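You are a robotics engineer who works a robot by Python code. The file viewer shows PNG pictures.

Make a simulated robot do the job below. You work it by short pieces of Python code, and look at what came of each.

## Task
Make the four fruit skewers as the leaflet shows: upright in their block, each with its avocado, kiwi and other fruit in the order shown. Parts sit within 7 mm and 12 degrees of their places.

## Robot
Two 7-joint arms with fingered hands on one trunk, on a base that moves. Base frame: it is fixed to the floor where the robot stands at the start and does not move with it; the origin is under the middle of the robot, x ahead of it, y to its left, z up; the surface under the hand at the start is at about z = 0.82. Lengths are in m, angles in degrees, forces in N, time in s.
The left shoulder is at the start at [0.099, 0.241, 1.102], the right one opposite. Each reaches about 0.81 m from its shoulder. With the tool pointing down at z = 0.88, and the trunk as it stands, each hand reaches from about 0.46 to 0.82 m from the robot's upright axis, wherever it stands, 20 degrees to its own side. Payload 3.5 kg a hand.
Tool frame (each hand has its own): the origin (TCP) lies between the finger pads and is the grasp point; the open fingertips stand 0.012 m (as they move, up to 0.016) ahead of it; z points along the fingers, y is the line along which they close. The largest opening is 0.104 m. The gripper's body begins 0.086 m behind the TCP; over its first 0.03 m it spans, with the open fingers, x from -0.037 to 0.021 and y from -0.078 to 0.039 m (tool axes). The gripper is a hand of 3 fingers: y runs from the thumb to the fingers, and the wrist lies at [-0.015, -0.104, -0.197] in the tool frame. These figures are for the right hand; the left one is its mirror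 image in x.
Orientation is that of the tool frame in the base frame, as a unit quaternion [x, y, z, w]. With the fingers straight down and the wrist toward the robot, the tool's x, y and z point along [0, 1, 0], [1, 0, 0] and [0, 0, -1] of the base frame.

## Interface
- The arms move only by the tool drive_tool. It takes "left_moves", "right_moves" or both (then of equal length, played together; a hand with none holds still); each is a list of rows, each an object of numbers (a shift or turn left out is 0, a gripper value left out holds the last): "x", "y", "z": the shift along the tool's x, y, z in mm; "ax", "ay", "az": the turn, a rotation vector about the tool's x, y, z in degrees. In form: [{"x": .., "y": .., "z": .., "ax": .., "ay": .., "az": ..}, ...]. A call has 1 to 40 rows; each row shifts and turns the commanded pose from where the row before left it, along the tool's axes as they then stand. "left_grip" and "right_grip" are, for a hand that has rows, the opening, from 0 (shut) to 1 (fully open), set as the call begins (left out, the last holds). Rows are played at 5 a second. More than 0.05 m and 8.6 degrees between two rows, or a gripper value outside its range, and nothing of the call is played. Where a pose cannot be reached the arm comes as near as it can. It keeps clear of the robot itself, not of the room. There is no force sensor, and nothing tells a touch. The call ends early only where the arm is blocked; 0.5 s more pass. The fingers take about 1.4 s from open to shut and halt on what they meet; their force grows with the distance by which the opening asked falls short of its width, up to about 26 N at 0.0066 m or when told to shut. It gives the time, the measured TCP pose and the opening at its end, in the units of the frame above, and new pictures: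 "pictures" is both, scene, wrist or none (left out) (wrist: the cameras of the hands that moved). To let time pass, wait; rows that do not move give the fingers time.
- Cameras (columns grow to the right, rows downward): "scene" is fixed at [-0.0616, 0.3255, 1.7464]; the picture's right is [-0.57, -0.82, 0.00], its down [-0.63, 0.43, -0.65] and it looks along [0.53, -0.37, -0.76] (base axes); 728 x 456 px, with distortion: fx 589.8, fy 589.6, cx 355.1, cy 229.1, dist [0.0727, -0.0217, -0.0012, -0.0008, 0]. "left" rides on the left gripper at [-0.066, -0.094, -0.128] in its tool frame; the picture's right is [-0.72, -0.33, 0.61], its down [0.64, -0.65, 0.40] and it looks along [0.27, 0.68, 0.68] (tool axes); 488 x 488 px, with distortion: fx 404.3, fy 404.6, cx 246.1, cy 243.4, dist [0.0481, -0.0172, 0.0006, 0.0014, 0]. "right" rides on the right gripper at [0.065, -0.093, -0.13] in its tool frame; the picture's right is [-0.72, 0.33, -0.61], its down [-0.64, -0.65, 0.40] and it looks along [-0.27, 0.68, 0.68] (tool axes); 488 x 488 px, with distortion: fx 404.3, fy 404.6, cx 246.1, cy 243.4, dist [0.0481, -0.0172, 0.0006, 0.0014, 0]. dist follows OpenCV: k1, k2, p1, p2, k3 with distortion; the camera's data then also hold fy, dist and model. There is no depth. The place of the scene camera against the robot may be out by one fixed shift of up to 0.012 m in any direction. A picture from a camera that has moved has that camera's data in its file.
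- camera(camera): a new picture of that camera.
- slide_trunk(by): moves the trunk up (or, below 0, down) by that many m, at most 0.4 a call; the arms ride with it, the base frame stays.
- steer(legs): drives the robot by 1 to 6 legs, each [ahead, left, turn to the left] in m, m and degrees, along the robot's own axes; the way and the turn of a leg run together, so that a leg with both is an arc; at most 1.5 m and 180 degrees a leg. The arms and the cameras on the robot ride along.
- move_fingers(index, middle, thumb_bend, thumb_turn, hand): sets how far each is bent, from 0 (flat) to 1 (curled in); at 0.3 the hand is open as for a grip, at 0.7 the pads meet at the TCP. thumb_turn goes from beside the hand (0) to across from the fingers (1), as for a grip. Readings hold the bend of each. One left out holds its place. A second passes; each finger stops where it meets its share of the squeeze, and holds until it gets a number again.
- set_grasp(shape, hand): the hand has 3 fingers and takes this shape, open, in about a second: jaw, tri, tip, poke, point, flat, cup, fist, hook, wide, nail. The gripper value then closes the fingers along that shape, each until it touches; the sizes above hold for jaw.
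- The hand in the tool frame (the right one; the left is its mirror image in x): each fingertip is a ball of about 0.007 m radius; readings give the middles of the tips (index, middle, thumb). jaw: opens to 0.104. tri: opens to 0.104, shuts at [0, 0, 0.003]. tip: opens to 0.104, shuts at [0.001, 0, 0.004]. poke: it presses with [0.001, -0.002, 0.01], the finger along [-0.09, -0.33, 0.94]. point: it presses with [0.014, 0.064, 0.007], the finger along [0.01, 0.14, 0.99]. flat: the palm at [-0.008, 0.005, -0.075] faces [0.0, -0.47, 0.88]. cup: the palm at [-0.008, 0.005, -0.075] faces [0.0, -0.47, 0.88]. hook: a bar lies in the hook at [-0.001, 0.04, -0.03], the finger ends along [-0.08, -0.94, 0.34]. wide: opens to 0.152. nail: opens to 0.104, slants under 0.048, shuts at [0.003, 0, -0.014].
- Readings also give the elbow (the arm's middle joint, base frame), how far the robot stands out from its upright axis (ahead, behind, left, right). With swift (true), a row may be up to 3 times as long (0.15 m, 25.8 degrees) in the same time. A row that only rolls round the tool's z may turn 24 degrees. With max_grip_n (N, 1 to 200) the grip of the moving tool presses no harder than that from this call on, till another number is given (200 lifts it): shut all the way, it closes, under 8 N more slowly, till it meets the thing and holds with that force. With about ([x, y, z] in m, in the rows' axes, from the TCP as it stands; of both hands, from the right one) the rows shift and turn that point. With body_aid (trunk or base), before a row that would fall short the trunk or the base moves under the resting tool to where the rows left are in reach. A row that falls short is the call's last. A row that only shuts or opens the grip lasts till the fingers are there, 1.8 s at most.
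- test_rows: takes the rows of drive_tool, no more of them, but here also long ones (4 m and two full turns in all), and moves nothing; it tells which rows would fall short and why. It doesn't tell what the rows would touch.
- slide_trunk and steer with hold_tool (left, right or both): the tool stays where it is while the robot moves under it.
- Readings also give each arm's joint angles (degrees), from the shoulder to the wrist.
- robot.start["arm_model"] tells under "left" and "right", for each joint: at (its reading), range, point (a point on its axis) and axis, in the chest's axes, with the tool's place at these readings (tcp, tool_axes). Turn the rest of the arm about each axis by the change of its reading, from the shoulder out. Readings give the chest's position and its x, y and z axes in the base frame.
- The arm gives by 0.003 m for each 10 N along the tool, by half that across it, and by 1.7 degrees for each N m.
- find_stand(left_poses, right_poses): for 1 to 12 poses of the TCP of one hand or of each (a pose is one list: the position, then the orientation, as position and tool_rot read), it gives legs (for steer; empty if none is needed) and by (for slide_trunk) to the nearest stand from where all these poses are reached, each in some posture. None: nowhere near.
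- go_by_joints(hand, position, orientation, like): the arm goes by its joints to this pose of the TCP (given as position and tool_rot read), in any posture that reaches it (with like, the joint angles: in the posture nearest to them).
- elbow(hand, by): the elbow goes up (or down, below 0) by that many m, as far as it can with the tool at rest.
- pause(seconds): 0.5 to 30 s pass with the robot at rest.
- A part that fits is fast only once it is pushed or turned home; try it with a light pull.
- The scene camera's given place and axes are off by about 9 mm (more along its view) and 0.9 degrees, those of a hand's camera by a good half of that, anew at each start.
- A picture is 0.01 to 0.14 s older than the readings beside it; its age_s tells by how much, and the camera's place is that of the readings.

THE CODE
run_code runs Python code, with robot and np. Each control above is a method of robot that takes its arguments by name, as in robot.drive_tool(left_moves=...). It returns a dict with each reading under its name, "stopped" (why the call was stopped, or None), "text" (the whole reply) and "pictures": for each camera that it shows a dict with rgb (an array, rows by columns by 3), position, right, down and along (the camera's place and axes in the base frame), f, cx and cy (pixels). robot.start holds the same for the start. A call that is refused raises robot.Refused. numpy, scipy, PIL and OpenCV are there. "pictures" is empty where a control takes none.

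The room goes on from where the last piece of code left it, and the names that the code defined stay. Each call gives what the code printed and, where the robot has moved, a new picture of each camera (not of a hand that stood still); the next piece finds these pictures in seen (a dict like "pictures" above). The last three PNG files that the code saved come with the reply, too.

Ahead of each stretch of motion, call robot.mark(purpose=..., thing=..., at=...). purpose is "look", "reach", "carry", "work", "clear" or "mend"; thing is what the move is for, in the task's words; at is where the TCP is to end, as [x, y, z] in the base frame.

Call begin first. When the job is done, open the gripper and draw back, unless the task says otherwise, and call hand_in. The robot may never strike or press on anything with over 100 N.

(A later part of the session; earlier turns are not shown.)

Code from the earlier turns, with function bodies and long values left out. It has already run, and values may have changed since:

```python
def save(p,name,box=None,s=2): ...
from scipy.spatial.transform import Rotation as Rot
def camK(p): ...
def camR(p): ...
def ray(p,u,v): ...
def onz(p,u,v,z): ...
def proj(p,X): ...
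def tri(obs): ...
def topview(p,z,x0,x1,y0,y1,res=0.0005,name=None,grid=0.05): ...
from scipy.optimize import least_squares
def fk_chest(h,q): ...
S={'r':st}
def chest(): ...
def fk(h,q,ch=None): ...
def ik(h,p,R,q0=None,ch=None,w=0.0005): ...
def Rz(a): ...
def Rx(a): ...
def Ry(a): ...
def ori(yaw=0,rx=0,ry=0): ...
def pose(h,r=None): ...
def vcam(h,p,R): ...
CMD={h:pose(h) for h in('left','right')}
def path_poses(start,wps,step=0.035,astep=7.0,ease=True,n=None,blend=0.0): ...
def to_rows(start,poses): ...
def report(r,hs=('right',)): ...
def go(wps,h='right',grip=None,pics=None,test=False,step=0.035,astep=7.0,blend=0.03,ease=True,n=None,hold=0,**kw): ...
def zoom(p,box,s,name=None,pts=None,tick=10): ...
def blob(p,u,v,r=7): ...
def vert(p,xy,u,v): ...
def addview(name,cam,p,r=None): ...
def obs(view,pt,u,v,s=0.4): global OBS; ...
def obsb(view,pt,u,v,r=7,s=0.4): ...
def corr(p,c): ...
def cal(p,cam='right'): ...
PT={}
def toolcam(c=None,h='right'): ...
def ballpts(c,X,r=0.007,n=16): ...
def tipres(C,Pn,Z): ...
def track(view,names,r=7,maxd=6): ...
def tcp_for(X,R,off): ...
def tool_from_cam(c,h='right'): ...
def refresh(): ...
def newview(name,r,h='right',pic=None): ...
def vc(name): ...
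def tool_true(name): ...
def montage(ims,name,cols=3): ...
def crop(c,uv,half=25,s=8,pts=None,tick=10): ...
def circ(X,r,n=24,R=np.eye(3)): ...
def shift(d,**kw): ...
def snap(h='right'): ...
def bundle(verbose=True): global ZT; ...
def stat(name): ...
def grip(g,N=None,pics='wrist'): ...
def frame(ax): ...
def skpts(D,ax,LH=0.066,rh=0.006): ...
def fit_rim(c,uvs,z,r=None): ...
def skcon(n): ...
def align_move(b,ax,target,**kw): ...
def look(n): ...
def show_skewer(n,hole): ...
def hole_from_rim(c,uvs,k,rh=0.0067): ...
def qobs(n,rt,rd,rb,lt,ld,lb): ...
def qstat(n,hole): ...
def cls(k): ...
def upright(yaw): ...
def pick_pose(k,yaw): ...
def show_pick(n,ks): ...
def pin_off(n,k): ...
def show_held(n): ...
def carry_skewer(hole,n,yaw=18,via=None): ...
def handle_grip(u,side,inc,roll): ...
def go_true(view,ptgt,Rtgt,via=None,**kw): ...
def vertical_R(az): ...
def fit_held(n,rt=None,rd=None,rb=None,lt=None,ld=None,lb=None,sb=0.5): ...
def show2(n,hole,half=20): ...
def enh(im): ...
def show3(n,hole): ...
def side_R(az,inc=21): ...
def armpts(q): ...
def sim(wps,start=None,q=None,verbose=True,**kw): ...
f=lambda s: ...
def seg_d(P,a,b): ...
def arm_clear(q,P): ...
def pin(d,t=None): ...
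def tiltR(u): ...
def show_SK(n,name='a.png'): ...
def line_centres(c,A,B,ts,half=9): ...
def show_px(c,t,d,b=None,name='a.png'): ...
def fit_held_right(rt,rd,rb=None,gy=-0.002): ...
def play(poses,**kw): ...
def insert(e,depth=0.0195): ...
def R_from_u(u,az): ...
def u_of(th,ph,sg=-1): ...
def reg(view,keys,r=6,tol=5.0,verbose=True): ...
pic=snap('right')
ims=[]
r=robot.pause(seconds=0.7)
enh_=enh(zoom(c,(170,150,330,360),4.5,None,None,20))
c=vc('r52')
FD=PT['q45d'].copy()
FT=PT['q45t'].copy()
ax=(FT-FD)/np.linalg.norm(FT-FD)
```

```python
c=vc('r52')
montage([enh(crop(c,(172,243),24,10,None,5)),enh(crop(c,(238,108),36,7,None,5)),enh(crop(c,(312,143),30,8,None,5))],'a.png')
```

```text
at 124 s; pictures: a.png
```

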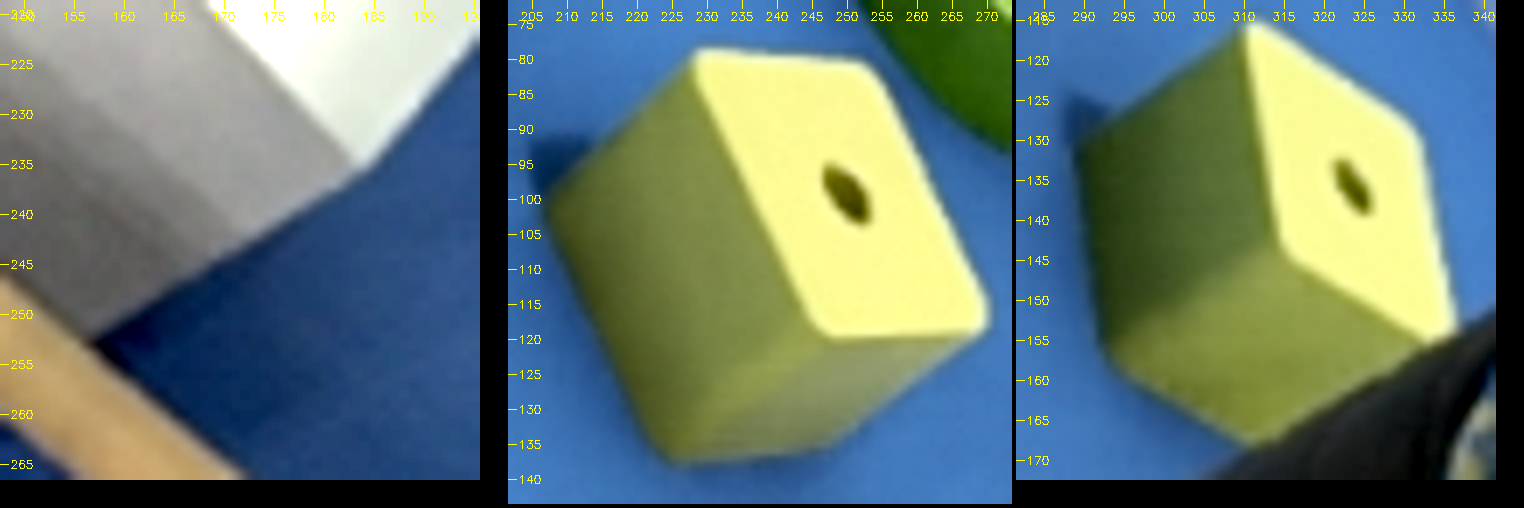

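```python
for t,b in [((228.3,79),(207,99)),((269.5,119),(246.5,135.7)),((310.3,115.5),(288.8,131.3))]:
    T=onz(c,*t,0.8448); print(T.round(4),vert(c,T[:2],*b).round(4))
print('holder corner',onz(c,184,235.5,0.850).round(4),onz(c,216.5,196.5,0.850).round(4))
for zf in (0.823,0.824):
    D=onz(c,64.7,184.8,zf+0.011); sl=0.005/0.056
    lc=line_centres(c,FD,FT,[0.15,0.3,0.45,0.6,0.75],half=11)
    P=[onz(c,m[0],m[1],zf+0.011+sl*(0.004+0.0974*t)) for (m,_,_),t in zip(lc,[0.15,0.3,0.45,0.6,0.75])]
    P=np.array(P); k=np.polyfit(P[:,1],P[:,0],1); print(zf,D.round(4),np.degrees(np.arctan(-k[0])),np.polyval(k,D[1]),P[-1])
```

```text
[ 0.4785 -0.4188  0.8448] [ 0.4785 -0.4188  0.8253]
[ 0.4923 -0.4498  0.8448] [ 0.4923 -0.4493  0.8247]
[ 0.5427 -0.4638  0.8448] [ 0.5427 -0.4642  0.8244]
holder corner [ 0.3751 -0.4679  0.85  ] [ 0.4047 -0.4644  0.85  ]
0.823 [ 0.3583 -0.4269  0.834 ] 10.465329436219832 0.3583107879319548 [ 0.3717 -0.4991  0.8409]
0.824 [ 0.3577 -0.4271  0.835 ] 10.437084322688916 0.3576379842929712 [ 0.3709 -0.4987  0.8419]
at 124 s; pictures: none, as the robot has not moved
```

```python
ZF=0.8248
def lying(Dxy,psi):
    s=0.0049/0.056; a=np.radians(psi); u=np.array([np.sin(a),-np.cos(a),s]); u/=np.linalg.norm(u); return np.r_[Dxy,ZF+0.0109+0.0003],u
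FD,ax=lying([0.3572,-0.4272],10.4)
p,R=tool_true('r52'); pc,Rc=CMD['right']; off=np.array([0.0005,0.0005,0.0002])
pG=FD+ax*0.065-Rc@np.array([-0.0025,0.0,0.0032])+off; print(pc,pG)
robot.mark(purpose='mend',thing='fourth skewer (take its pin to draw it along)',at=pG.round(4).tolist())
r=play([(pc+(pG-pc)*f+[0,0,dz],Rc) for f,dz in ((0,0.001),(0.1,0.002),(0.4,0.001),(0.8,0),(1,0))],right_grip=0.09,max_grip_n=8,pictures='wrist')
print(r['right_fingertips'],r['right_shape'])
c=newview('r53',r)
```

```text
[ 0.3707 -0.5056  0.8414] [ 0.3689 -0.4877  0.8448]
right t 125.3 stop None p [ 0.3676 -0.487   0.8447] err mm [-1.3  0.7 -0.1] deg [ 0.16  0.15 -0.02] w 0.0114 q [137.4, 123.4, -121.7, 125.4, 73.2, -62.0, -6.8]
[[0.0056, 0.0145, 0.0028], [-0.011, 0.0112, 0.0034], [0.0011, -0.0049, 0.0007]] jaw
at 125 s; pictures: scene, right
```

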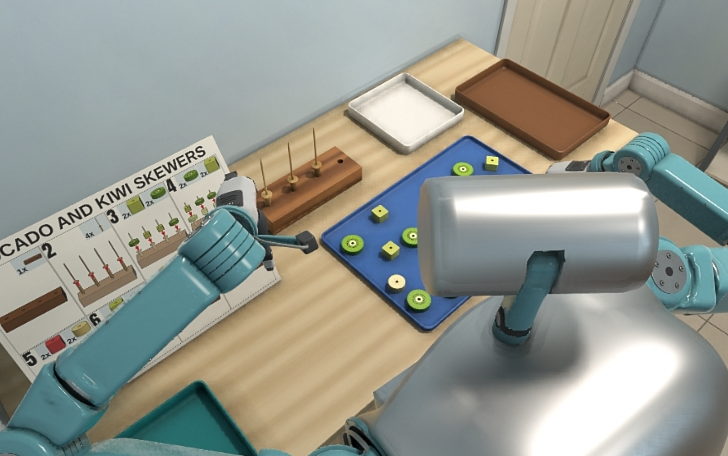

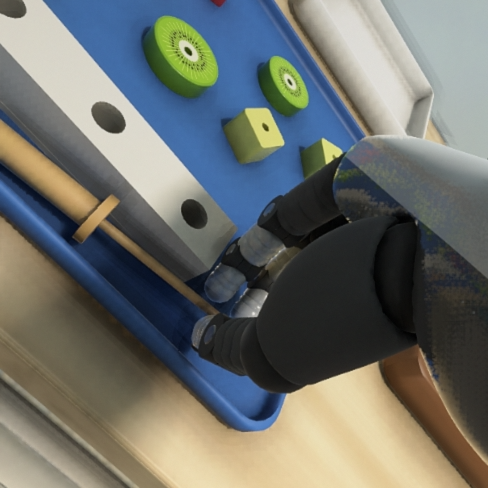

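```python
pic=snap('right'); c=newview('r53',S['r'],'right',pic)
reg('r53',['k2','k1','a2','o3','o4'],verbose=False); bundle(False); p,R=stat('r53'); c=vc('r53')
print(R.T@(FD+ax*0.065-p))
for m,e,w in line_centres(c,FD,FD+ax*0.0974,[0.15,0.3,0.45,0.55],half=11): print(np.round(m,1),round(e,2),w)
pts=np.vstack([ballpts(c,p+R@np.array(t)) for t in S['r']['right_fingertips']]+[proj(c,skpts(FD,ax,0.06))])
montage([enh(zoom(c,(60,180,300,380),4.5,None,pts,20))],'a.png')
```

```text
r53 true [ 0.3679 -0.488   0.8455] true-cmd mm [-0.9 -0.3  0.7] [0.07 0.16 0.02]
[-0.0027  0.0004  0.0041]
[130.7 246.1] -3.12 10.75
[159.3 269.7] -3.12 10.25
[186.9 291.7] -3.75 10.0
[204.7 305.8] -4.25 9.5
at 125 s; pictures: a.png
```

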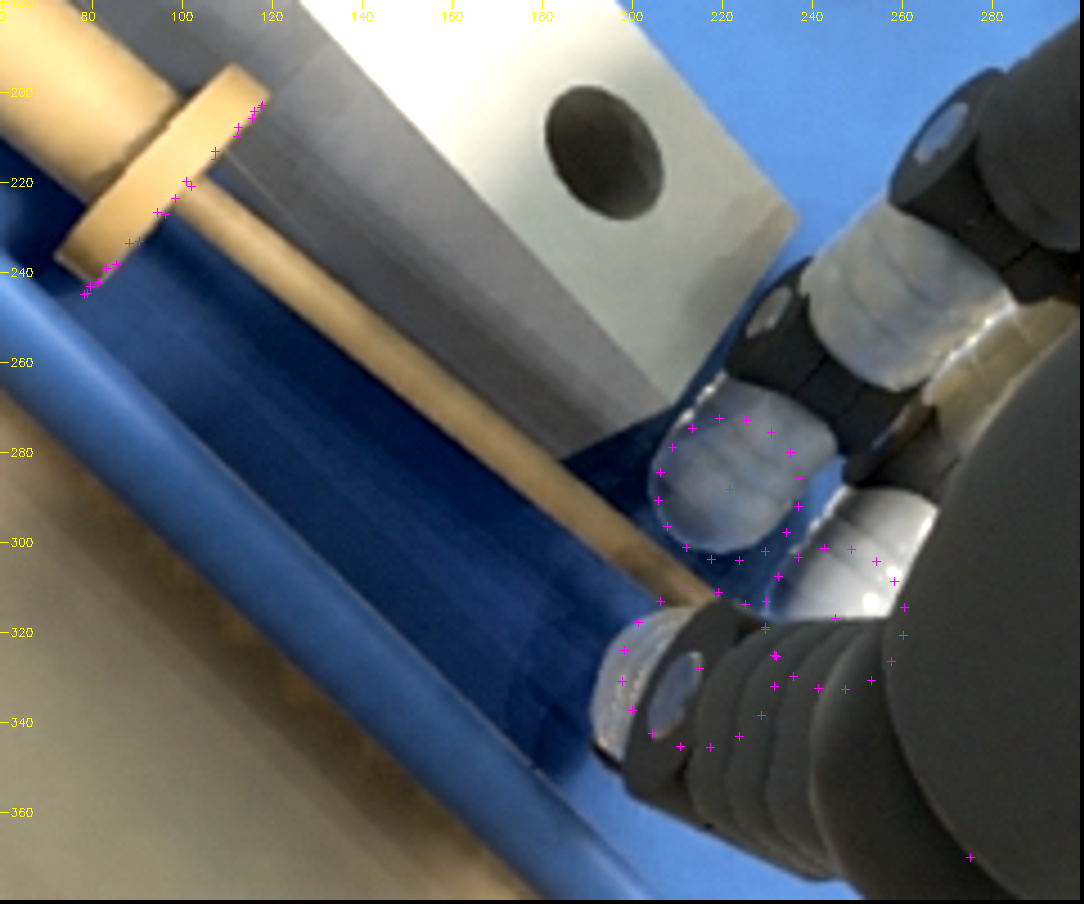

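```python
pc,Rc=CMD['right']
r=play([(pc+[0.001,0,-0.0015],Rc)]*1+[(pc+[0.001,0,-0.0015001],Rc)]*4,right_grip=0.0,max_grip_n=2,pictures='wrist')
print(r['right_fingertips'],r['right_bend'])
c=newview('r54',r)
```

```text
right t 126.8 stop None p [ 0.3688 -0.4883  0.8434] err mm [-1.1 -0.6  0.1] deg [ 0.16  0.15 -0.02] w 0.0 q [137.4, 123.1, -122.2, 125.2, 73.0, -61.6, -6.7]
[[0.0063, 0.0087, 0.0034], [-0.0103, 0.0072, 0.0044], [-0.0002, -0.0078, 0.0025]] [0.69, 0.7, 0.7, 1.0]
at 127 s; pictures: scene, right
```

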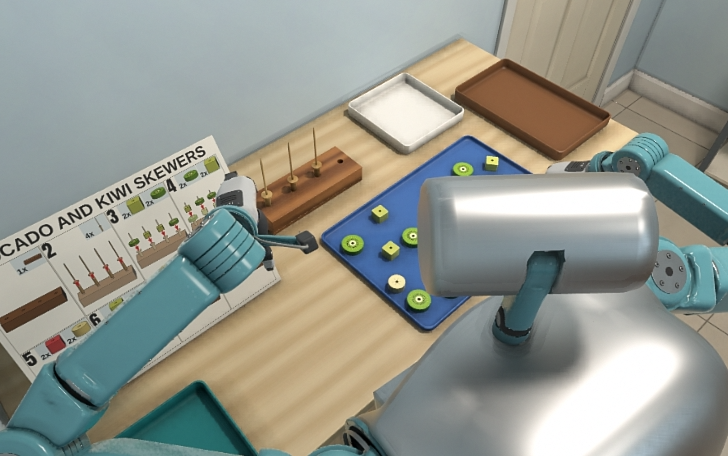

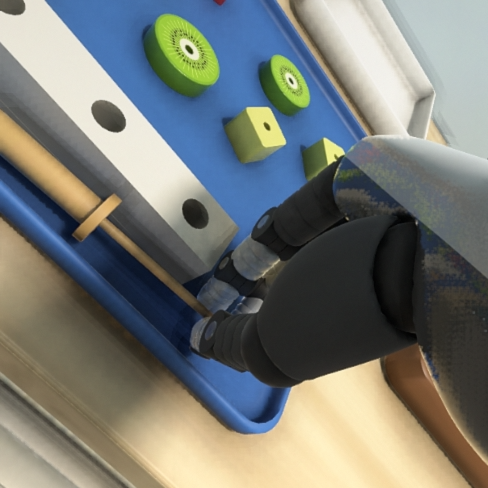

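```python
FD,ax=lying([0.3578,-0.4272],10.7); PSI0=10.7
pc0,Rc0=CMD['right']
def dragpose(Dxy,psi,lift):
    D,u=lying(Dxy,psi); dR=Rz(psi-PSI0)
    side=np.cross(u,[0,0,1]); side/=np.linalg.norm(side); T=Rot.from_rotvec(side*lift/0.125).as_matrix()
    b=D-0.06*u; p=D+dR@(pc0-FD)
    return b+T@(p-b),T@dR@Rc0
wp1=[dragpose([0.3625,-0.474],10.7,0.002)]
wp2=[dragpose([0.384,-0.526],17,0.002)]
print(wp1[0][0],wp2[0][0])
go(wp1+wp2,test=True,step=0.012)
robot.mark(purpose='mend',thing='fourth skewer (draw it along into the free lane)',at=wp2[0][0].round(4).tolist())
r=play(path_poses(CMD['right'],wp1,0.010),pictures='wrist'); print(r['right_fingertips'])
c=newview('r55',r)
```

```text
[ 0.3745 -0.5343  0.8453] [ 0.4026 -0.5846  0.8453]
every row is in reach
right fingertips at the last pose, as now bent (base frame): [[0.408, -0.576, 0.84], [0.412, -0.593, 0.842], [0.394, -0.587, 0.842]]
right t 128.5 stop None p [ 0.3739 -0.533   0.8456] err mm [-0.6  1.3  0.3] deg [0.1  0.07 0.07] w 0.0011 q [137.7, 121.7, -120.1, 116.1, 78.2, -61.0, -15.8]
[[0.0063, 0.0087, 0.0034], [-0.0103, 0.0072, 0.0044], [0.0012, -0.0071, 0.0032]]
at 128 s; pictures: scene, right
```

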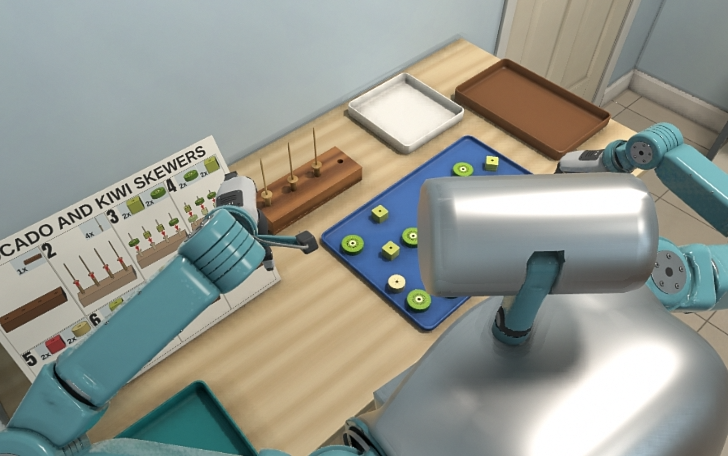

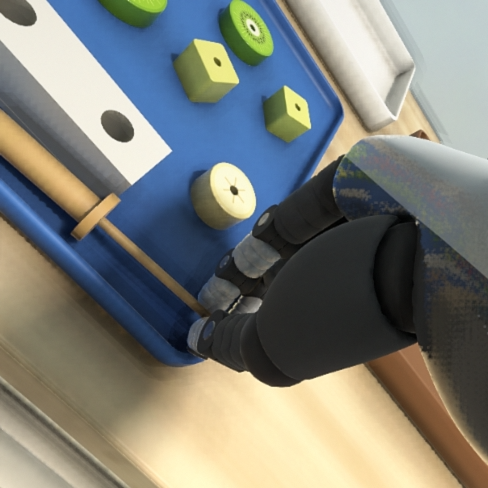

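```python
r=play(path_poses(CMD['right'],wp2,0.012),pictures='wrist'); print(r['right_fingertips'])
c=newview('r56',r)
```

```text
right t 130.1 stop None p [ 0.4028 -0.5836  0.8445] err mm [ 0.2  1.  -0.8] deg [0.38 0.12 0.15] w 0.0008 q [141.8, 113.1, -124.1, 97.8, 91.0, -59.8, -34.3]
[[0.0062, 0.006, 0.0029], [-0.0108, 0.0062, 0.0025], [-0.0003, -0.006, 0.0027]]
at 130 s; pictures: scene, right
```

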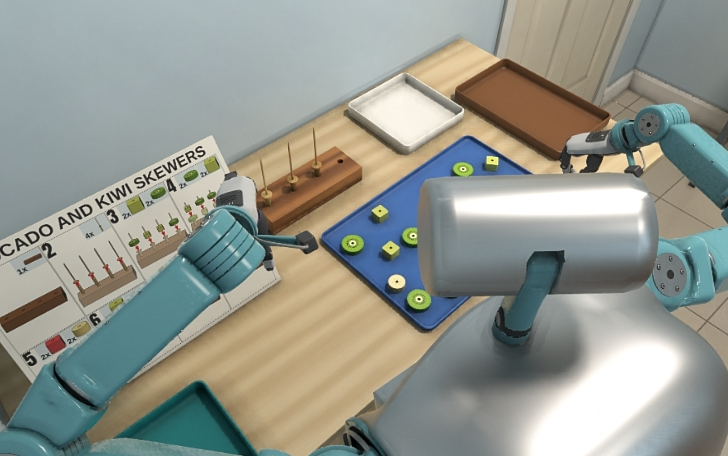

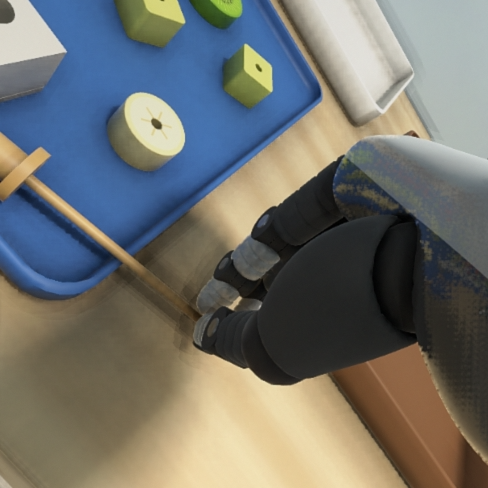

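```python
c=vc('r55'); b=blob(c,234,190,7); print(b); PT['b4']=onz(c,b[0],b[1],0.8408); obs('r55','b4',b[0],b[1])
reg('r55',['k1','a2','a1','o4'])
pic=snap('right'); c=newview('r56',S['r'],'right',pic)
reg('r56',['a1','b4'],r=7)
bundle(False); p,R=stat('r56'); c=vc('r56'); print(PT['b4'])
montage([enh(zoom(c,(0,120,120,240),7,None,None,10)),enh(zoom(c,(140,250,260,370),7,None,None,10))],'a.png')
```

```text
(np.float64(233.63), np.float64(190.02), np.float64(8.4))
k1 [252.4  28.4] [252.23, 27.33, 4.9] True
a2 [217.2  62.7] [217.05, 61.5, 7.1] True
a1 [297.3 107.8] [297.31, 106.97, 5.1] True
o4 [118.  127.4] [117.01, 125.77, 31.2] True
a1 [258.6  68. ] [258.24, 67.53, 5.9] True
b4 [155.9 123.1] [156.13, 123.56, 10.1] True
r56 true [ 0.4026 -0.5837  0.8448] true-cmd mm [ 0.1  0.9 -0.5] [0.37 0.14 0.07]
[ 0.4363 -0.4959  0.8407]
at 130 s; pictures: a.png
```

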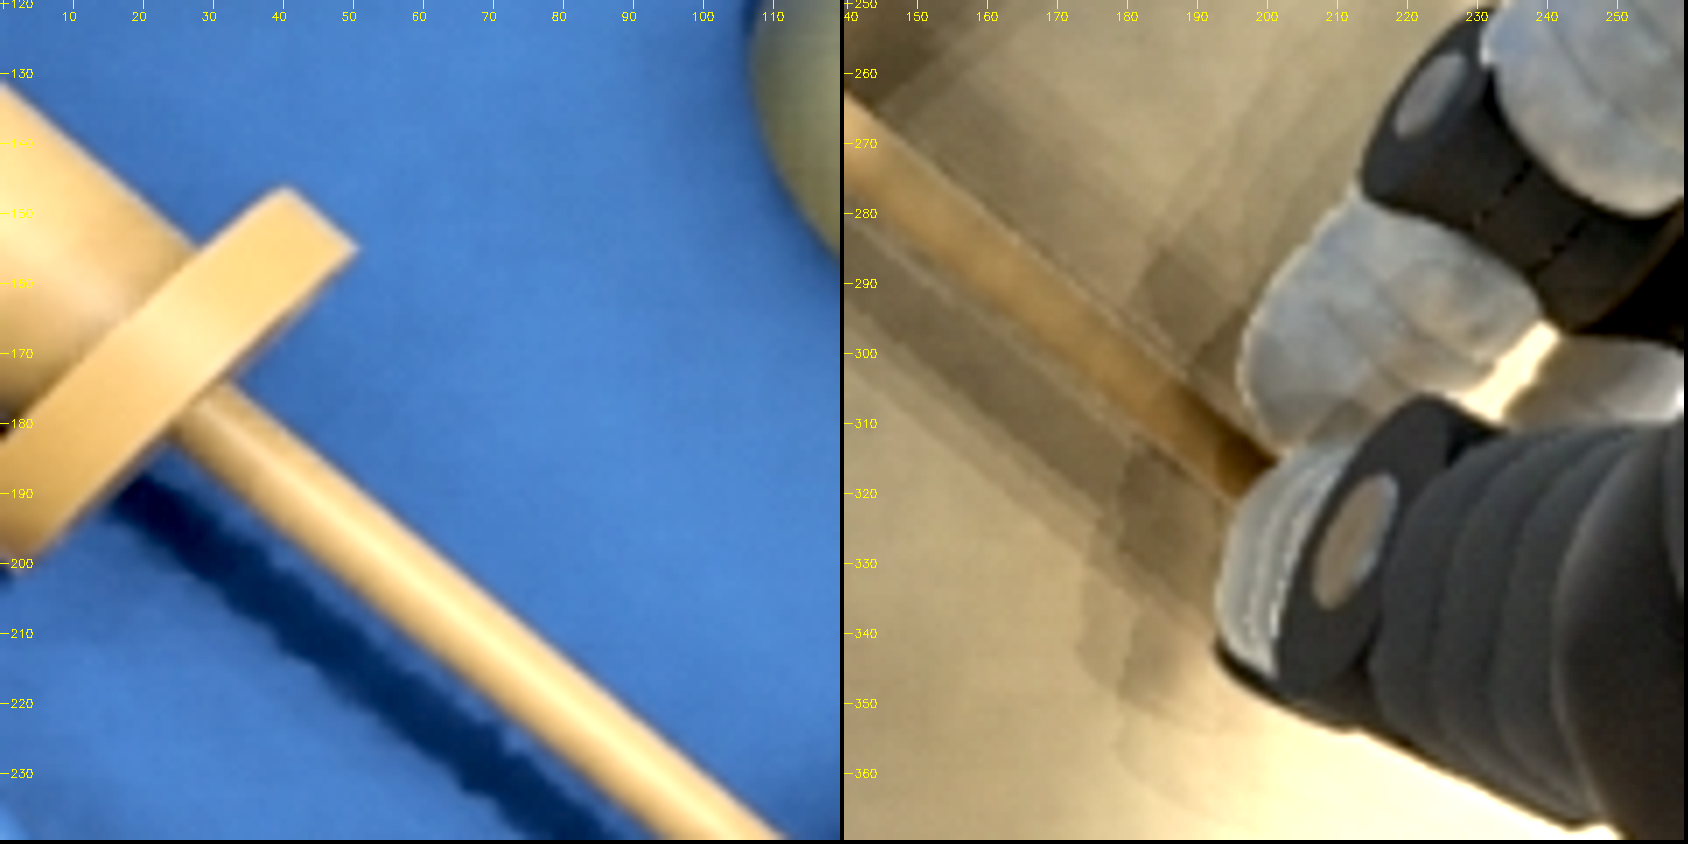

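```python
D=onz(c,27.7,178.0,0.8358); print('collar',D)
for zt in (0.0,0.002,0.004,0.006):
    print(zt,[onz(c,u,v,0.8358+zt*f).round(4) for u,v,f in [(101.5,238,0.4),(140,269,0.62),(195,314,1)]])
print('balls',[(p+R@np.array(t)).round(4) for t in S['r']['right_fingertips']])
montage([topview(c,0.831,0.33,0.46,-0.62,-0.44,0.0002,None,0.02)],'a.png')
```

```text
collar [ 0.3712 -0.5003  0.8358]
0.0 [array([ 0.3822, -0.53  ,  0.8358]), array([ 0.3888, -0.5476,  0.8358]), array([ 0.3994, -0.5761,  0.8358])]
0.002 [array([ 0.3816, -0.5301,  0.8366]), array([ 0.388 , -0.5476,  0.837 ]), array([ 0.3978, -0.5756,  0.8378])]
0.004 [array([ 0.3811, -0.5301,  0.8374]), array([ 0.3871, -0.5475,  0.8383]), array([ 0.3963, -0.5751,  0.8398])]
0.006 [array([ 0.3806, -0.5302,  0.8382]), array([ 0.3862, -0.5475,  0.8395]), array([ 0.3947, -0.5747,  0.8418])]
balls [array([ 0.4066, -0.5762,  0.8413]), array([ 0.4119, -0.5923,  0.8433]), array([ 0.3971, -0.586 ,  0.8421])]
at 130 s; pictures: a.png
```

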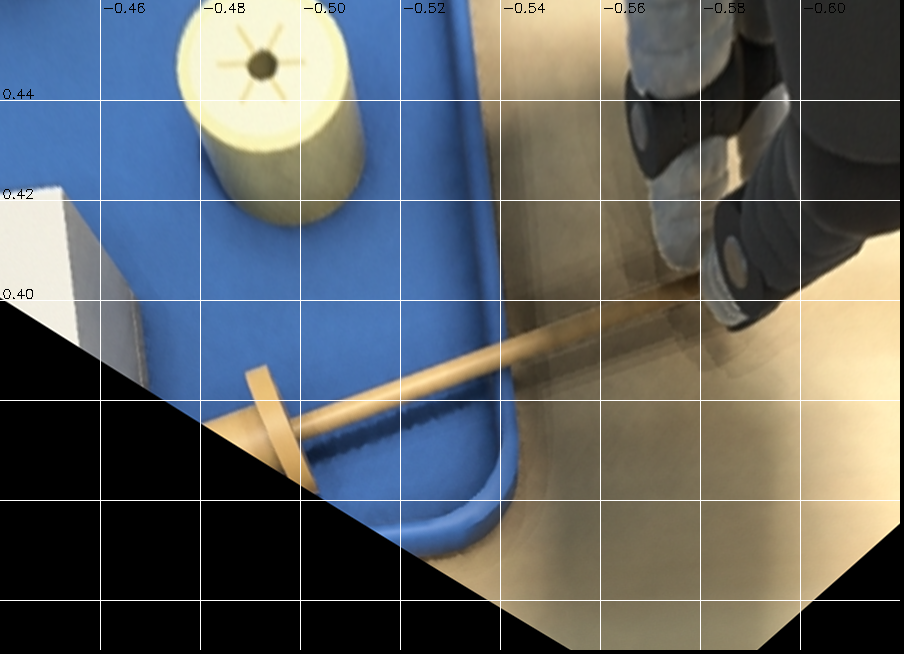

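```python
FD,ax=lying([0.3712,-0.5003],20.0)
pc,Rc=CMD['right']; off=np.array([0.0005,-0.0003,0.0000])
Rg=ori(20.3,0,-5)
pG=FD+ax*0.068-Rg@np.array([-0.0025,0.0,0.0025])+off; print(pc,pG)
robot.mark(purpose='mend',thing='fourth skewer (take its pin again to draw it along)',at=pG.round(4).tolist())
ps=path_poses(CMD['right'],[(pG,Rg)],n=3,ease=False)
r=play([(pc+[0,0,0.0005],Rc),(pc+[0,0,0.0006],Rc)]+ps,right_grip=0.12,max_grip_n=8,pictures='wrist')
print(r['right_fingertips'],r['right_shape'])
c=newview('r57',r)
reg('r57',['a1','a2','b4'],r=7)
bundle(False); p,R=stat('r57'); c=vc('r57')
for m,e,w in line_centres(c,FD,FD+ax*0.0974,[0.15,0.3,0.45,0.55],half=13): print(np.round(m,1),round(e,2),w)
pts=np.vstack([ballpts(c,p+R@np.array(t)) for t in S['r']['right_fingertips']]+[proj(c,skpts(FD,ax,0.06))])
montage([zoom(c,(20,150,300,380),4,None,pts,20)],'a.png')
```

```text
[ 0.4026 -0.5846  0.8453] [ 0.3939 -0.5617  0.8442]
right t 132.2 stop None p [ 0.3932 -0.562   0.8446] err mm [-0.7 -0.3  0.4] deg [0.04 0.08 0.09] w 0.0107 q [140.0, 115.0, -122.6, 102.4, 91.2, -60.9, -34.4]
[[0.0057, 0.0125, 0.0038], [-0.0114, 0.0133, 0.0035], [-0.0001, -0.0142, 0.0027]] jaw
a1 [290.  104.1] [289.77, 102.42, 5.5] True
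a2 [203.1  41.4] [202.46, 39.76, 7.6] True
b4 [200.  161.7] [199.57, 160.66, 9.2] True
r57 true [ 0.3932 -0.5626  0.8445] true-cmd mm [-0.8 -0.9  0.3] [-0.13  0.09 -0.11]
[123.8 237. ] -4.0 10.5
[152.6 261.7] -3.12 10.25
[180.2 284.8] -2.62 10.25
[197.8 299.6] -2.38 10.75
at 132 s; pictures: scene, right, a.png
```

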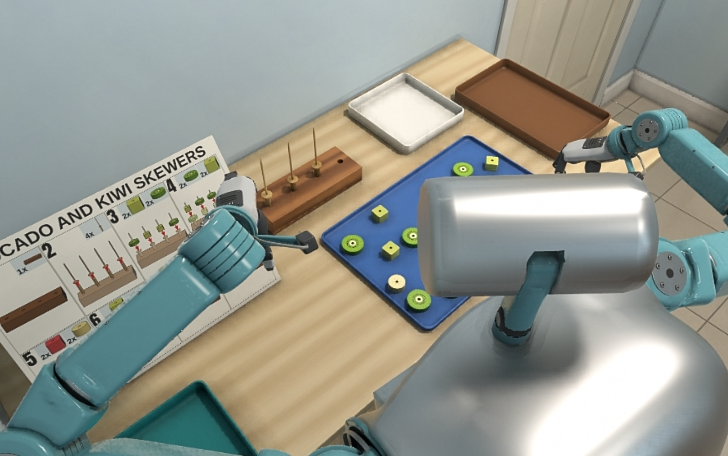

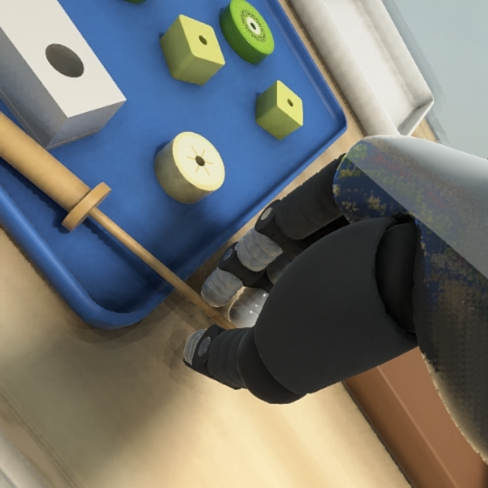

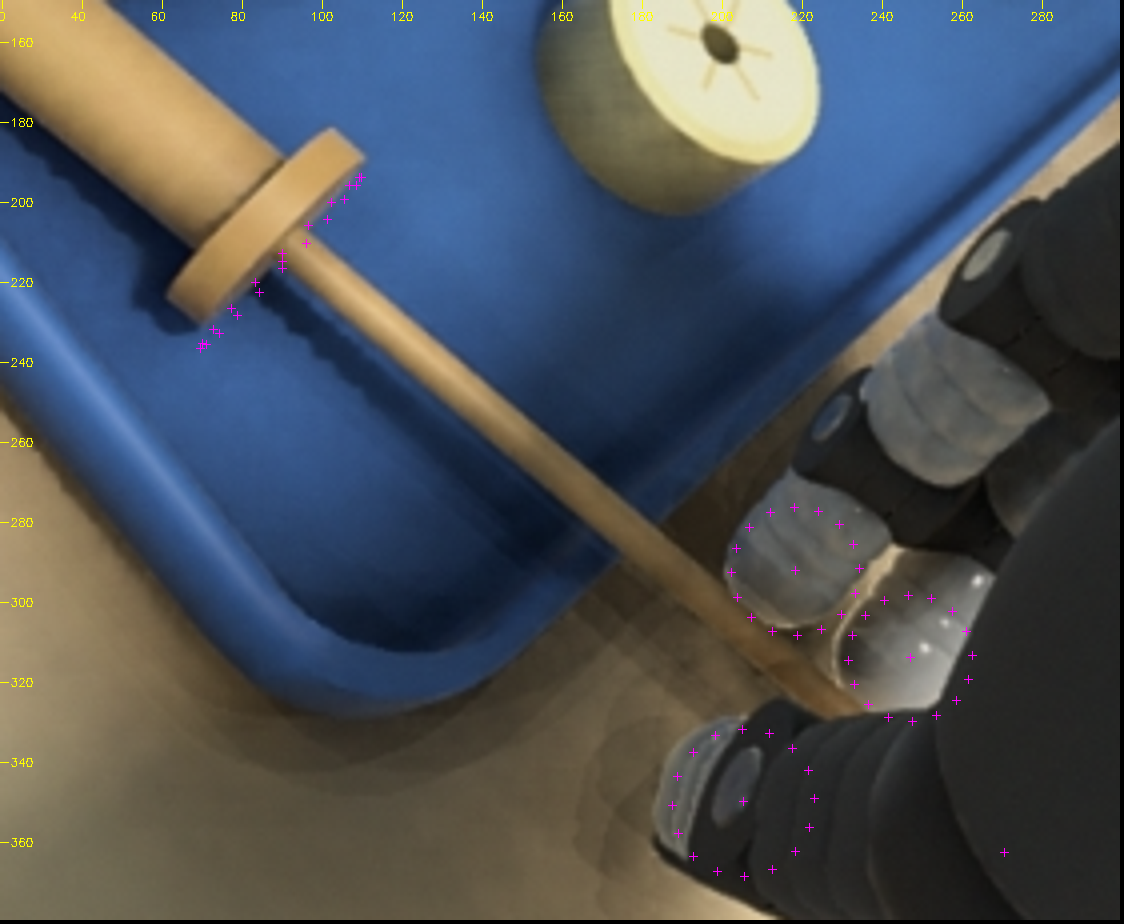

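```python
D=onz(c,90.2,209.6,0.8360); print(D)
FD,ax=lying(D[:2],19.3); PSI0=19.3; print(R.T@(FD+ax*0.069-p))
pc0,Rc0=CMD['right']; pc0=pc0+[0.001,0,-0.0005]
wp2=[dragpose([0.3865,-0.5275],18.3,0.0)]
robot.mark(purpose='mend',thing='fourth skewer (draw it along into the free lane)',at=wp2[0][0].round(4).tolist())
hold=[(pc0+[0,0,1e-6*k],Rc0) for k in range(6)]
r=play(hold+path_poses((pc0,Rc0),wp2,0.010),right_grip=0.0,max_grip_n=2,pictures='wrist'); print(r['right_fingertips'])
c=newview('r58',r)
```

```text
[ 0.3724 -0.4985  0.836 ]
[-0.0011  0.0016  0.0026]
right t 134.7 stop None p [ 0.4062 -0.5919  0.8431] err mm [-1.7 -0.8 -0.6] deg [0.22 0.08 0.26] w 0.0006 q [142.4, 110.7, -125.2, 93.3, 95.3, -60.3, -39.0]
[[0.0075, 0.0064, 0.0038], [-0.0109, 0.0064, 0.0039], [0.0001, -0.0088, 0.003]]
at 135 s; pictures: scene, right
```

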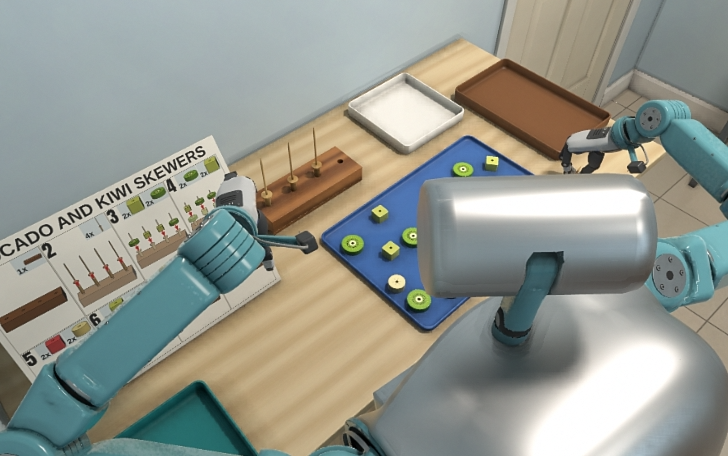

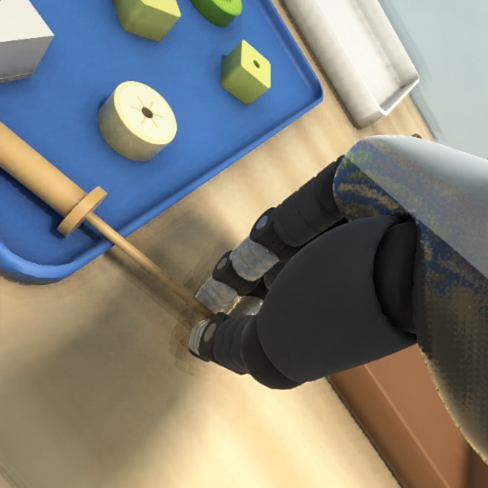

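```python
reg('r58',['a1','b4'],r=7,verbose=False); bundle(False); p,R=stat('r58'); c=vc('r58')
D=onz(c,87.3,214.5,0.8360); print(D)
FD,ax=lying(D[:2],18.3)
def R_lying(u_t,ax,roll=0):
    z=np.array([0,0,1.]); f=z-u_t*(z@u_t); f/=np.linalg.norm(f); F=-z+ax*(z@ax); F/=np.linalg.norm(F)
    return Rot.from_rotvec(ax*np.radians(roll)).as_matrix()@np.c_[F,np.cross(ax,F),ax]@np.c_[f,np.cross(u_t,f),u_t].T
UT=u_of(14,10); Rg=R_lying(UT,ax); print(Rg)
REF=np.array([-0.0025,0,0.0033])
pG=FD-ax*0.019-Rg@REF; print(pG)
TIPS=np.array([[0.006,0.0155,0.004],[-0.011,0.0113,0.004],[0,-0.0128,0.0028]])
for t in TIPS:
    X=pG+Rg@t; s=(X-FD)@ax; foot=FD+s*ax; print(X.round(4),'s',round(s,4),'dist',np.linalg.norm(X-foot).round(4),'dz',(X-foot)[2].round(4))
pc,Rc=CMD['right']
wps=[(pc+[0,0,0.004],Rc),(pc+[0,0.004,0.026],Rc),(pG+[0,0,0.032],Rg)]
go(wps+[(pG,Rg)],test=True,step=0.02);
```

```text
r58 true [ 0.4068 -0.5911  0.8438] true-cmd mm [-1.1  0.   0.1] [0.33 0.06 0.16]
[ 0.3845 -0.528   0.836 ]
[[-0.5332  0.8456 -0.0274]
 [ 0.8418  0.5335  0.0827]
 [ 0.0846  0.0211 -0.9962]]
[ 0.3773 -0.5081  0.8378]
[ 0.3871 -0.4945  0.8347] s -0.0309 dist 0.0131 dz 0.0014
[ 0.3926 -0.511   0.8332] s -0.0137 dist 0.0131 dz -0.0016
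[ 0.3664 -0.5147  0.8348] s -0.0183 dist 0.013 dz 0.0004
every row is in reach
right fingertips at the last pose, as now bent (base frame): [[0.379, -0.498, 0.834], [0.388, -0.513, 0.833], [0.369, -0.512, 0.835]]
at 135 s; pictures: scene
```

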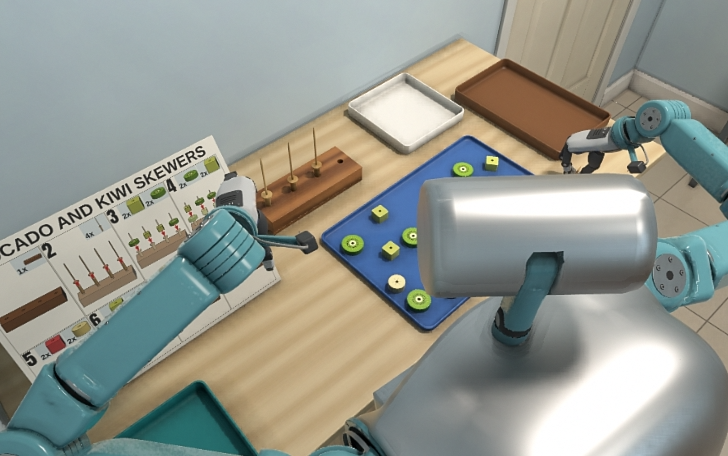

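```python
robot.mark(purpose='mend',thing='fourth skewer (take it by the handle)',at=pG.round(4).tolist())
ps=[(pc+[0,0,0.0002],Rc),(pc+[0,0,0.001],Rc)]+path_poses((pc+[0,0,0.001],Rc),wps[1:],0.022,5.0,blend=0.012)
r=play(ps,right_grip=0.2,max_grip_n=8,pictures='wrist'); print(r['right_fingertips'],r['right_bend'])
c=newview('r59',r)
reg('r59',['k2','k1','a2','a1','b4','o4','o3'],r=7)
bundle(False); p,R=stat('r59'); c=vc('r59')
pts=np.vstack([proj(c,skpts(FD,ax,0.06))])
montage([zoom(c,(40,200,280,440),4,None,pts,20)],'a.png')
```

```text
right t 137.9 stop None p [ 0.3765 -0.508   0.8695] err mm [-0.8  0.1 -0.3] deg [-0.16  0.09  0.11] w 0.0187 q [141.6, 113.6, -120.3, 102.9, 105.1, -72.4, -40.7]
[[0.0058, 0.017, 0.0038], [-0.0108, 0.0164, 0.0042], [0.0013, -0.0184, 0.0033]] [0.62, 0.62, 0.63, 1.0]
k2 [210.7 117.6] [208.18, 114.88, 6.0] True
k1 [313.1 158.3] [310.99, 155.97, 4.3] True
a2 [267.5 179.5] [265.22, 176.95, 6.2] True
a1 [345.5 222.4] [339.63, 221.08, 10.9] False
b4 [260.3 281.7] [262.03, 276.08, 11.6] False
o4 [159.5 214.5] [156.8, 212.07, 24.3] True
o3 [107.5 133.7] [104.31, 130.77, 23.8] True
Traceback (most recent call last):
  File "code20", line 36, in bundle
    s=least_squares(f,x0,x_scale=0.001,loss='soft_l1',f_scale=2.0,max_nfev=15,ftol=1e-4)
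  File "code20", line 34, in f
    for e in EXTRA: out.append(np.atleast_1d(e(C,Pn,Z)))
                                             ~^^^^^^^^
  File "code13", line 5, in tipres
    c=toolcam(C['right']); return np.concatenate([(proj(c,np.array(X))-uv)/s for X,uv,s in TIPS])
                                                   ~~~~^^^^^^^^^^^^^^^
  File "code2", line 13, in proj
    c=(X.reshape(-1,3)-p['position'])@camR(p).T
       ~~~~~~~~~^^^^^^
ValueError: cannot reshape array of size 1 into shape (3)
at 138 s; pictures: scene, right
```

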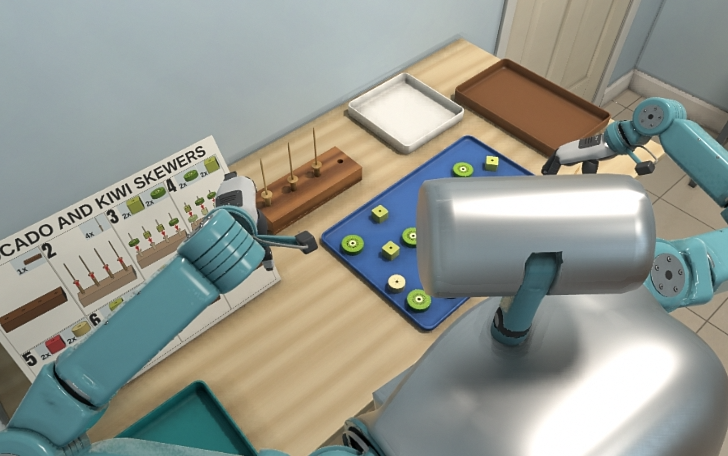

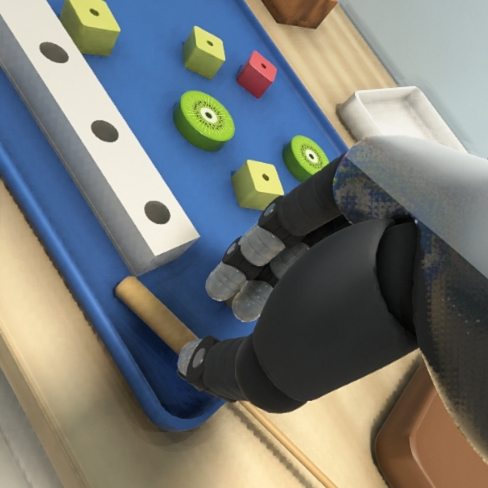

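```python
import linecache
GT=TIPS.copy()
TIPS=[([0.0062,0.0586,0.0034],(251,225),1.5),([-0.0107,0.0583,0.0046],(273.6,246.8),1.5),([0.0,0.0583,0.0023],(260,232.7),1.5),([0.0004,-0.0593,0.0027],(144,479),6)]
TIPS.append(([0.0004,0.0225,0.0036],(234.3,283),1.5))
bundle(False); reg('r59',['a3','a5','r1'],r=6); bundle(); p,R=stat('r59'); c=vc('r59')
pts=np.vstack([proj(c,skpts(FD,ax,0.06)),proj(c,[FD+ax*s for s in (0.02,0.04,0.06,0.08)])])
montage([zoom(c,(90,250,210,370),7,None,pts,20),zoom(c,(220,368,340,488),7,None,pts,20)],'a.png')
```

```text
a3 [209.6  43.4] [209.56, 42.87, 4.9] True
a5 [94.  12.6] [93.88, 11.92, 7.4] True
r1 [263.1  66. ] [263.2, 65.61, 4.2] True
right [6.7 1.9 1.2] [-0.11  0.33 -0.38] +- [0.3 0.3 0.4] [0.05 0.06 0.05]
{'a': 0.8447, 'b': 0.8406, 'h': 0.8597, 'k': 0.8368, 'o': 0.8498, 'r': 0.8447, 'sd': 0.89, 'st': 0.9877, 'zd': 0.8897, 'zt': 0.9871} cost 102.2 n 440
big [('r16', 'q16b', [1.6, -1.3]), ('r18', 'q18b', [1.5, -0.7]), ('r25', 'q24t', [-2.3, -1.4]), ('r30', 'q30t', [5.0, 0.8]), ('r6', 's2t', [-0.4, -1.0])]
r59 true [ 0.3774 -0.5096  0.8697] true-cmd mm [ 0.1 -1.5 -0.1] [-0.22  0.03 -0.15]
at 138 s; pictures: a.png
```

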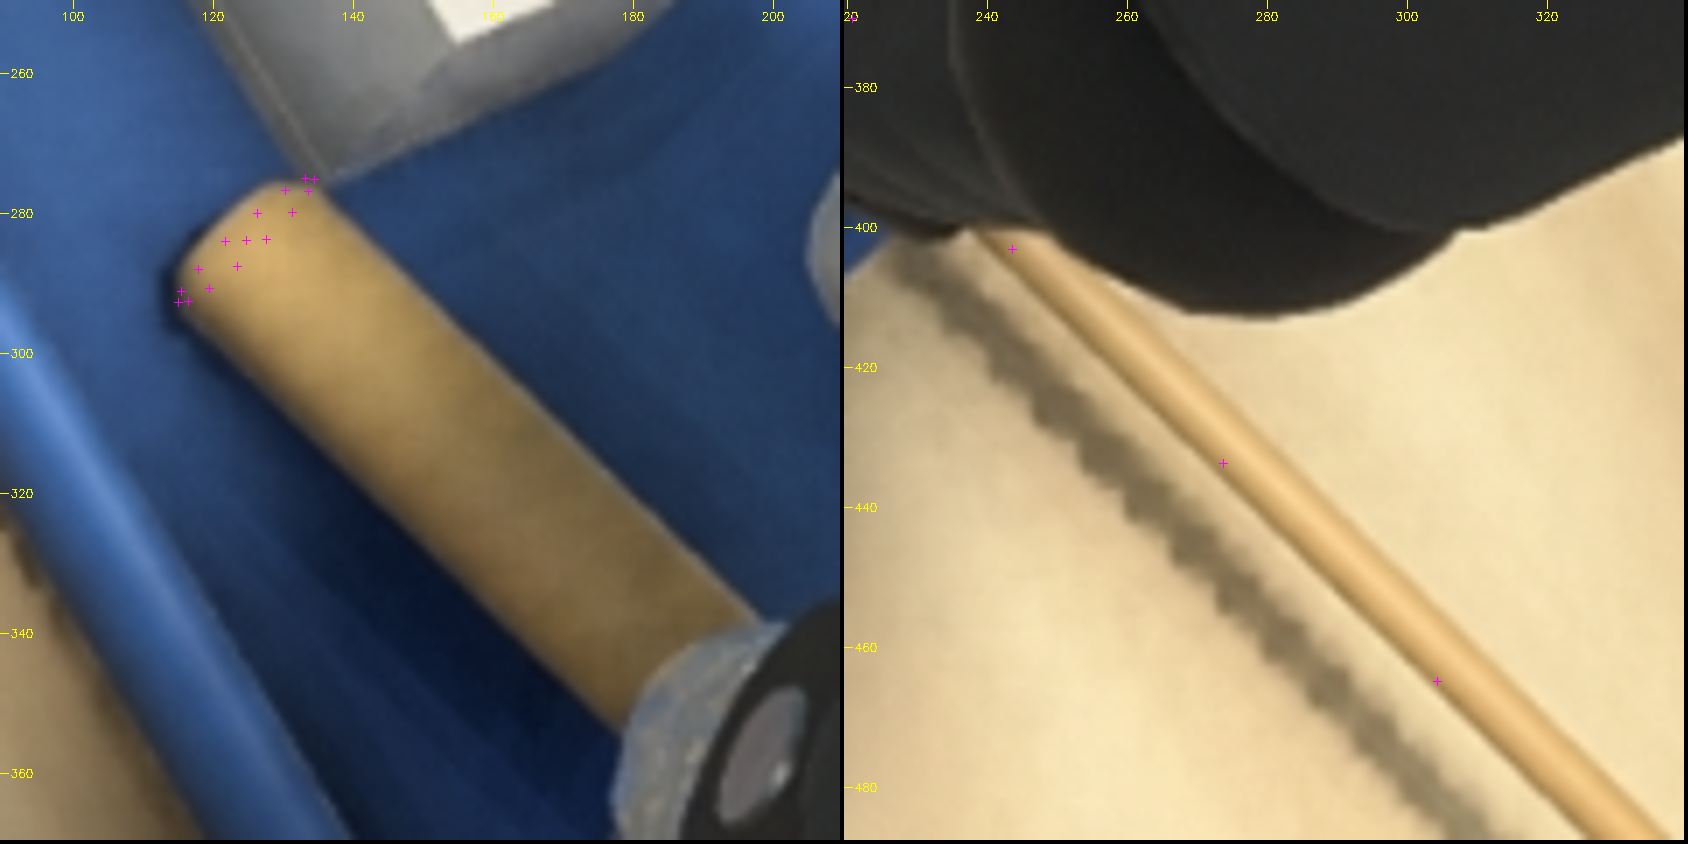

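```python
def fit_lying(c,bpx,linepx,x0):
    def f(x):
        D,u=lying(x[:2],x[2]); a,b=proj(c,D-0.06*u),proj(c,D+0.09*u); o=list(a-np.array(bpx))
        L=proj(c,D+np.outer(np.linspace(-0.06,0.1,400),u))
        for q in linepx:
            i=np.argmin(np.linalg.norm(L-q,axis=1)); i=min(i,398); d=L[i+1]-L[i]; d/=np.linalg.norm(d); o.append(d[0]*(q-L[i])[1]-d[1]*(q-L[i])[0])
        return np.array(o)
    s=least_squares(f,x0,x_scale=[0.001,0.001,1]); print(s.x,s.fun.round(1)); return s.x
x=fit_lying(c,(124,283.7),[np.array(q,float) for q in [(331.5,487),(282,436),(250.5,404.5),(187.5,345)]],[0.3845,-0.528,18.3])
FD,ax=lying(x[:2],x[2])
Rg=R_lying(UT,ax); pG=FD-ax*0.0195-Rg@REF+Rg[:,1]*0.0018
print(pG)
r=robot.move_fingers(index=0.635,middle=0.668,thumb_bend=0.615,hand='right'); S['r']=r; print(r['right_fingertips'],r['right_bend'])
```

```text
[ 0.3855 -0.5273 19.4165] [ 0.2 -0.2  1.  -0.6 -1.   0.3]
[ 0.3792 -0.5062  0.8378]
[[0.0057, 0.0164, 0.004], [-0.0106, 0.0126, 0.0044], [-0.0001, -0.0202, 0.0028]] [0.63, 0.66, 0.62, 1.0]
at 139 s; pictures: scene
```

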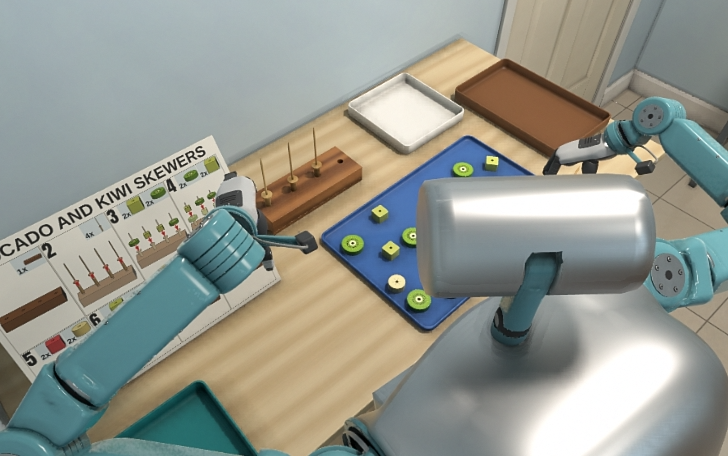

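```python
pG=FD-ax*0.0195-Rg@REF+Rg[:,1]*0.0013
pc,Rc=CMD['right']; off=np.array([0.0002,0.001,0.0])
ps=path_poses(CMD['right'],[(pG+off+[0,0,0.016],Rg),(pG+off,Rg)],0.008,blend=0.004)
r=play(ps,pictures='wrist'); print(r['right_fingertips'],r['right_bend'],r['right_shape'])
c=newview('r60',r)
reg('r60',['k2','k1','a2','o4','o3','a3','r1'],r=7,verbose=False)
bundle(False); p,R=stat('r60'); c=vc('r60')
for t in r['right_fingertips']:
    X=p+R@np.array(t); s=(X-FD)@ax; foot=FD+s*ax; print(X.round(4),'s',round(s,4),'dist',np.linalg.norm(X-foot).round(4),'dz',(X-foot)[2].round(4))
pts=np.vstack([ballpts(c,p+R@np.array(t)) for t in S['r']['right_fingertips']]+[proj(c,skpts(FD,ax,0.06))])
montage([zoom(c,(100,200,320,420),4.5,None,pts,20)],'a.png')
```

```text
right t 140.5 stop None p [ 0.3806 -0.5065  0.8378] err mm [ 1.6 -1.  -0. ] deg [0.01 0.09 0.07] w 0.0211 q [143.6, 113.8, -128.0, 101.1, 104.6, -68.0, -44.6]
[[0.0057, 0.0164, 0.004], [-0.0106, 0.0126, 0.0044], [0.0006, -0.0189, 0.003]] [0.63, 0.66, 0.61, 1.0] fingers
r60 true [ 0.3799 -0.5061  0.838 ] true-cmd mm [ 0.9 -0.6  0.2] [ 0.06  0.05 -0.03]
[ 0.3903 -0.492   0.8348] s -0.0317 dist 0.0164 dz 0.0016
[ 0.3961 -0.5076  0.833 ] s -0.0153 dist 0.0167 dz -0.0017
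[ 0.3637 -0.5157  0.8347] s -0.0182 dist 0.0167 dz 0.0003
at 140 s; pictures: scene, right, a.png
```

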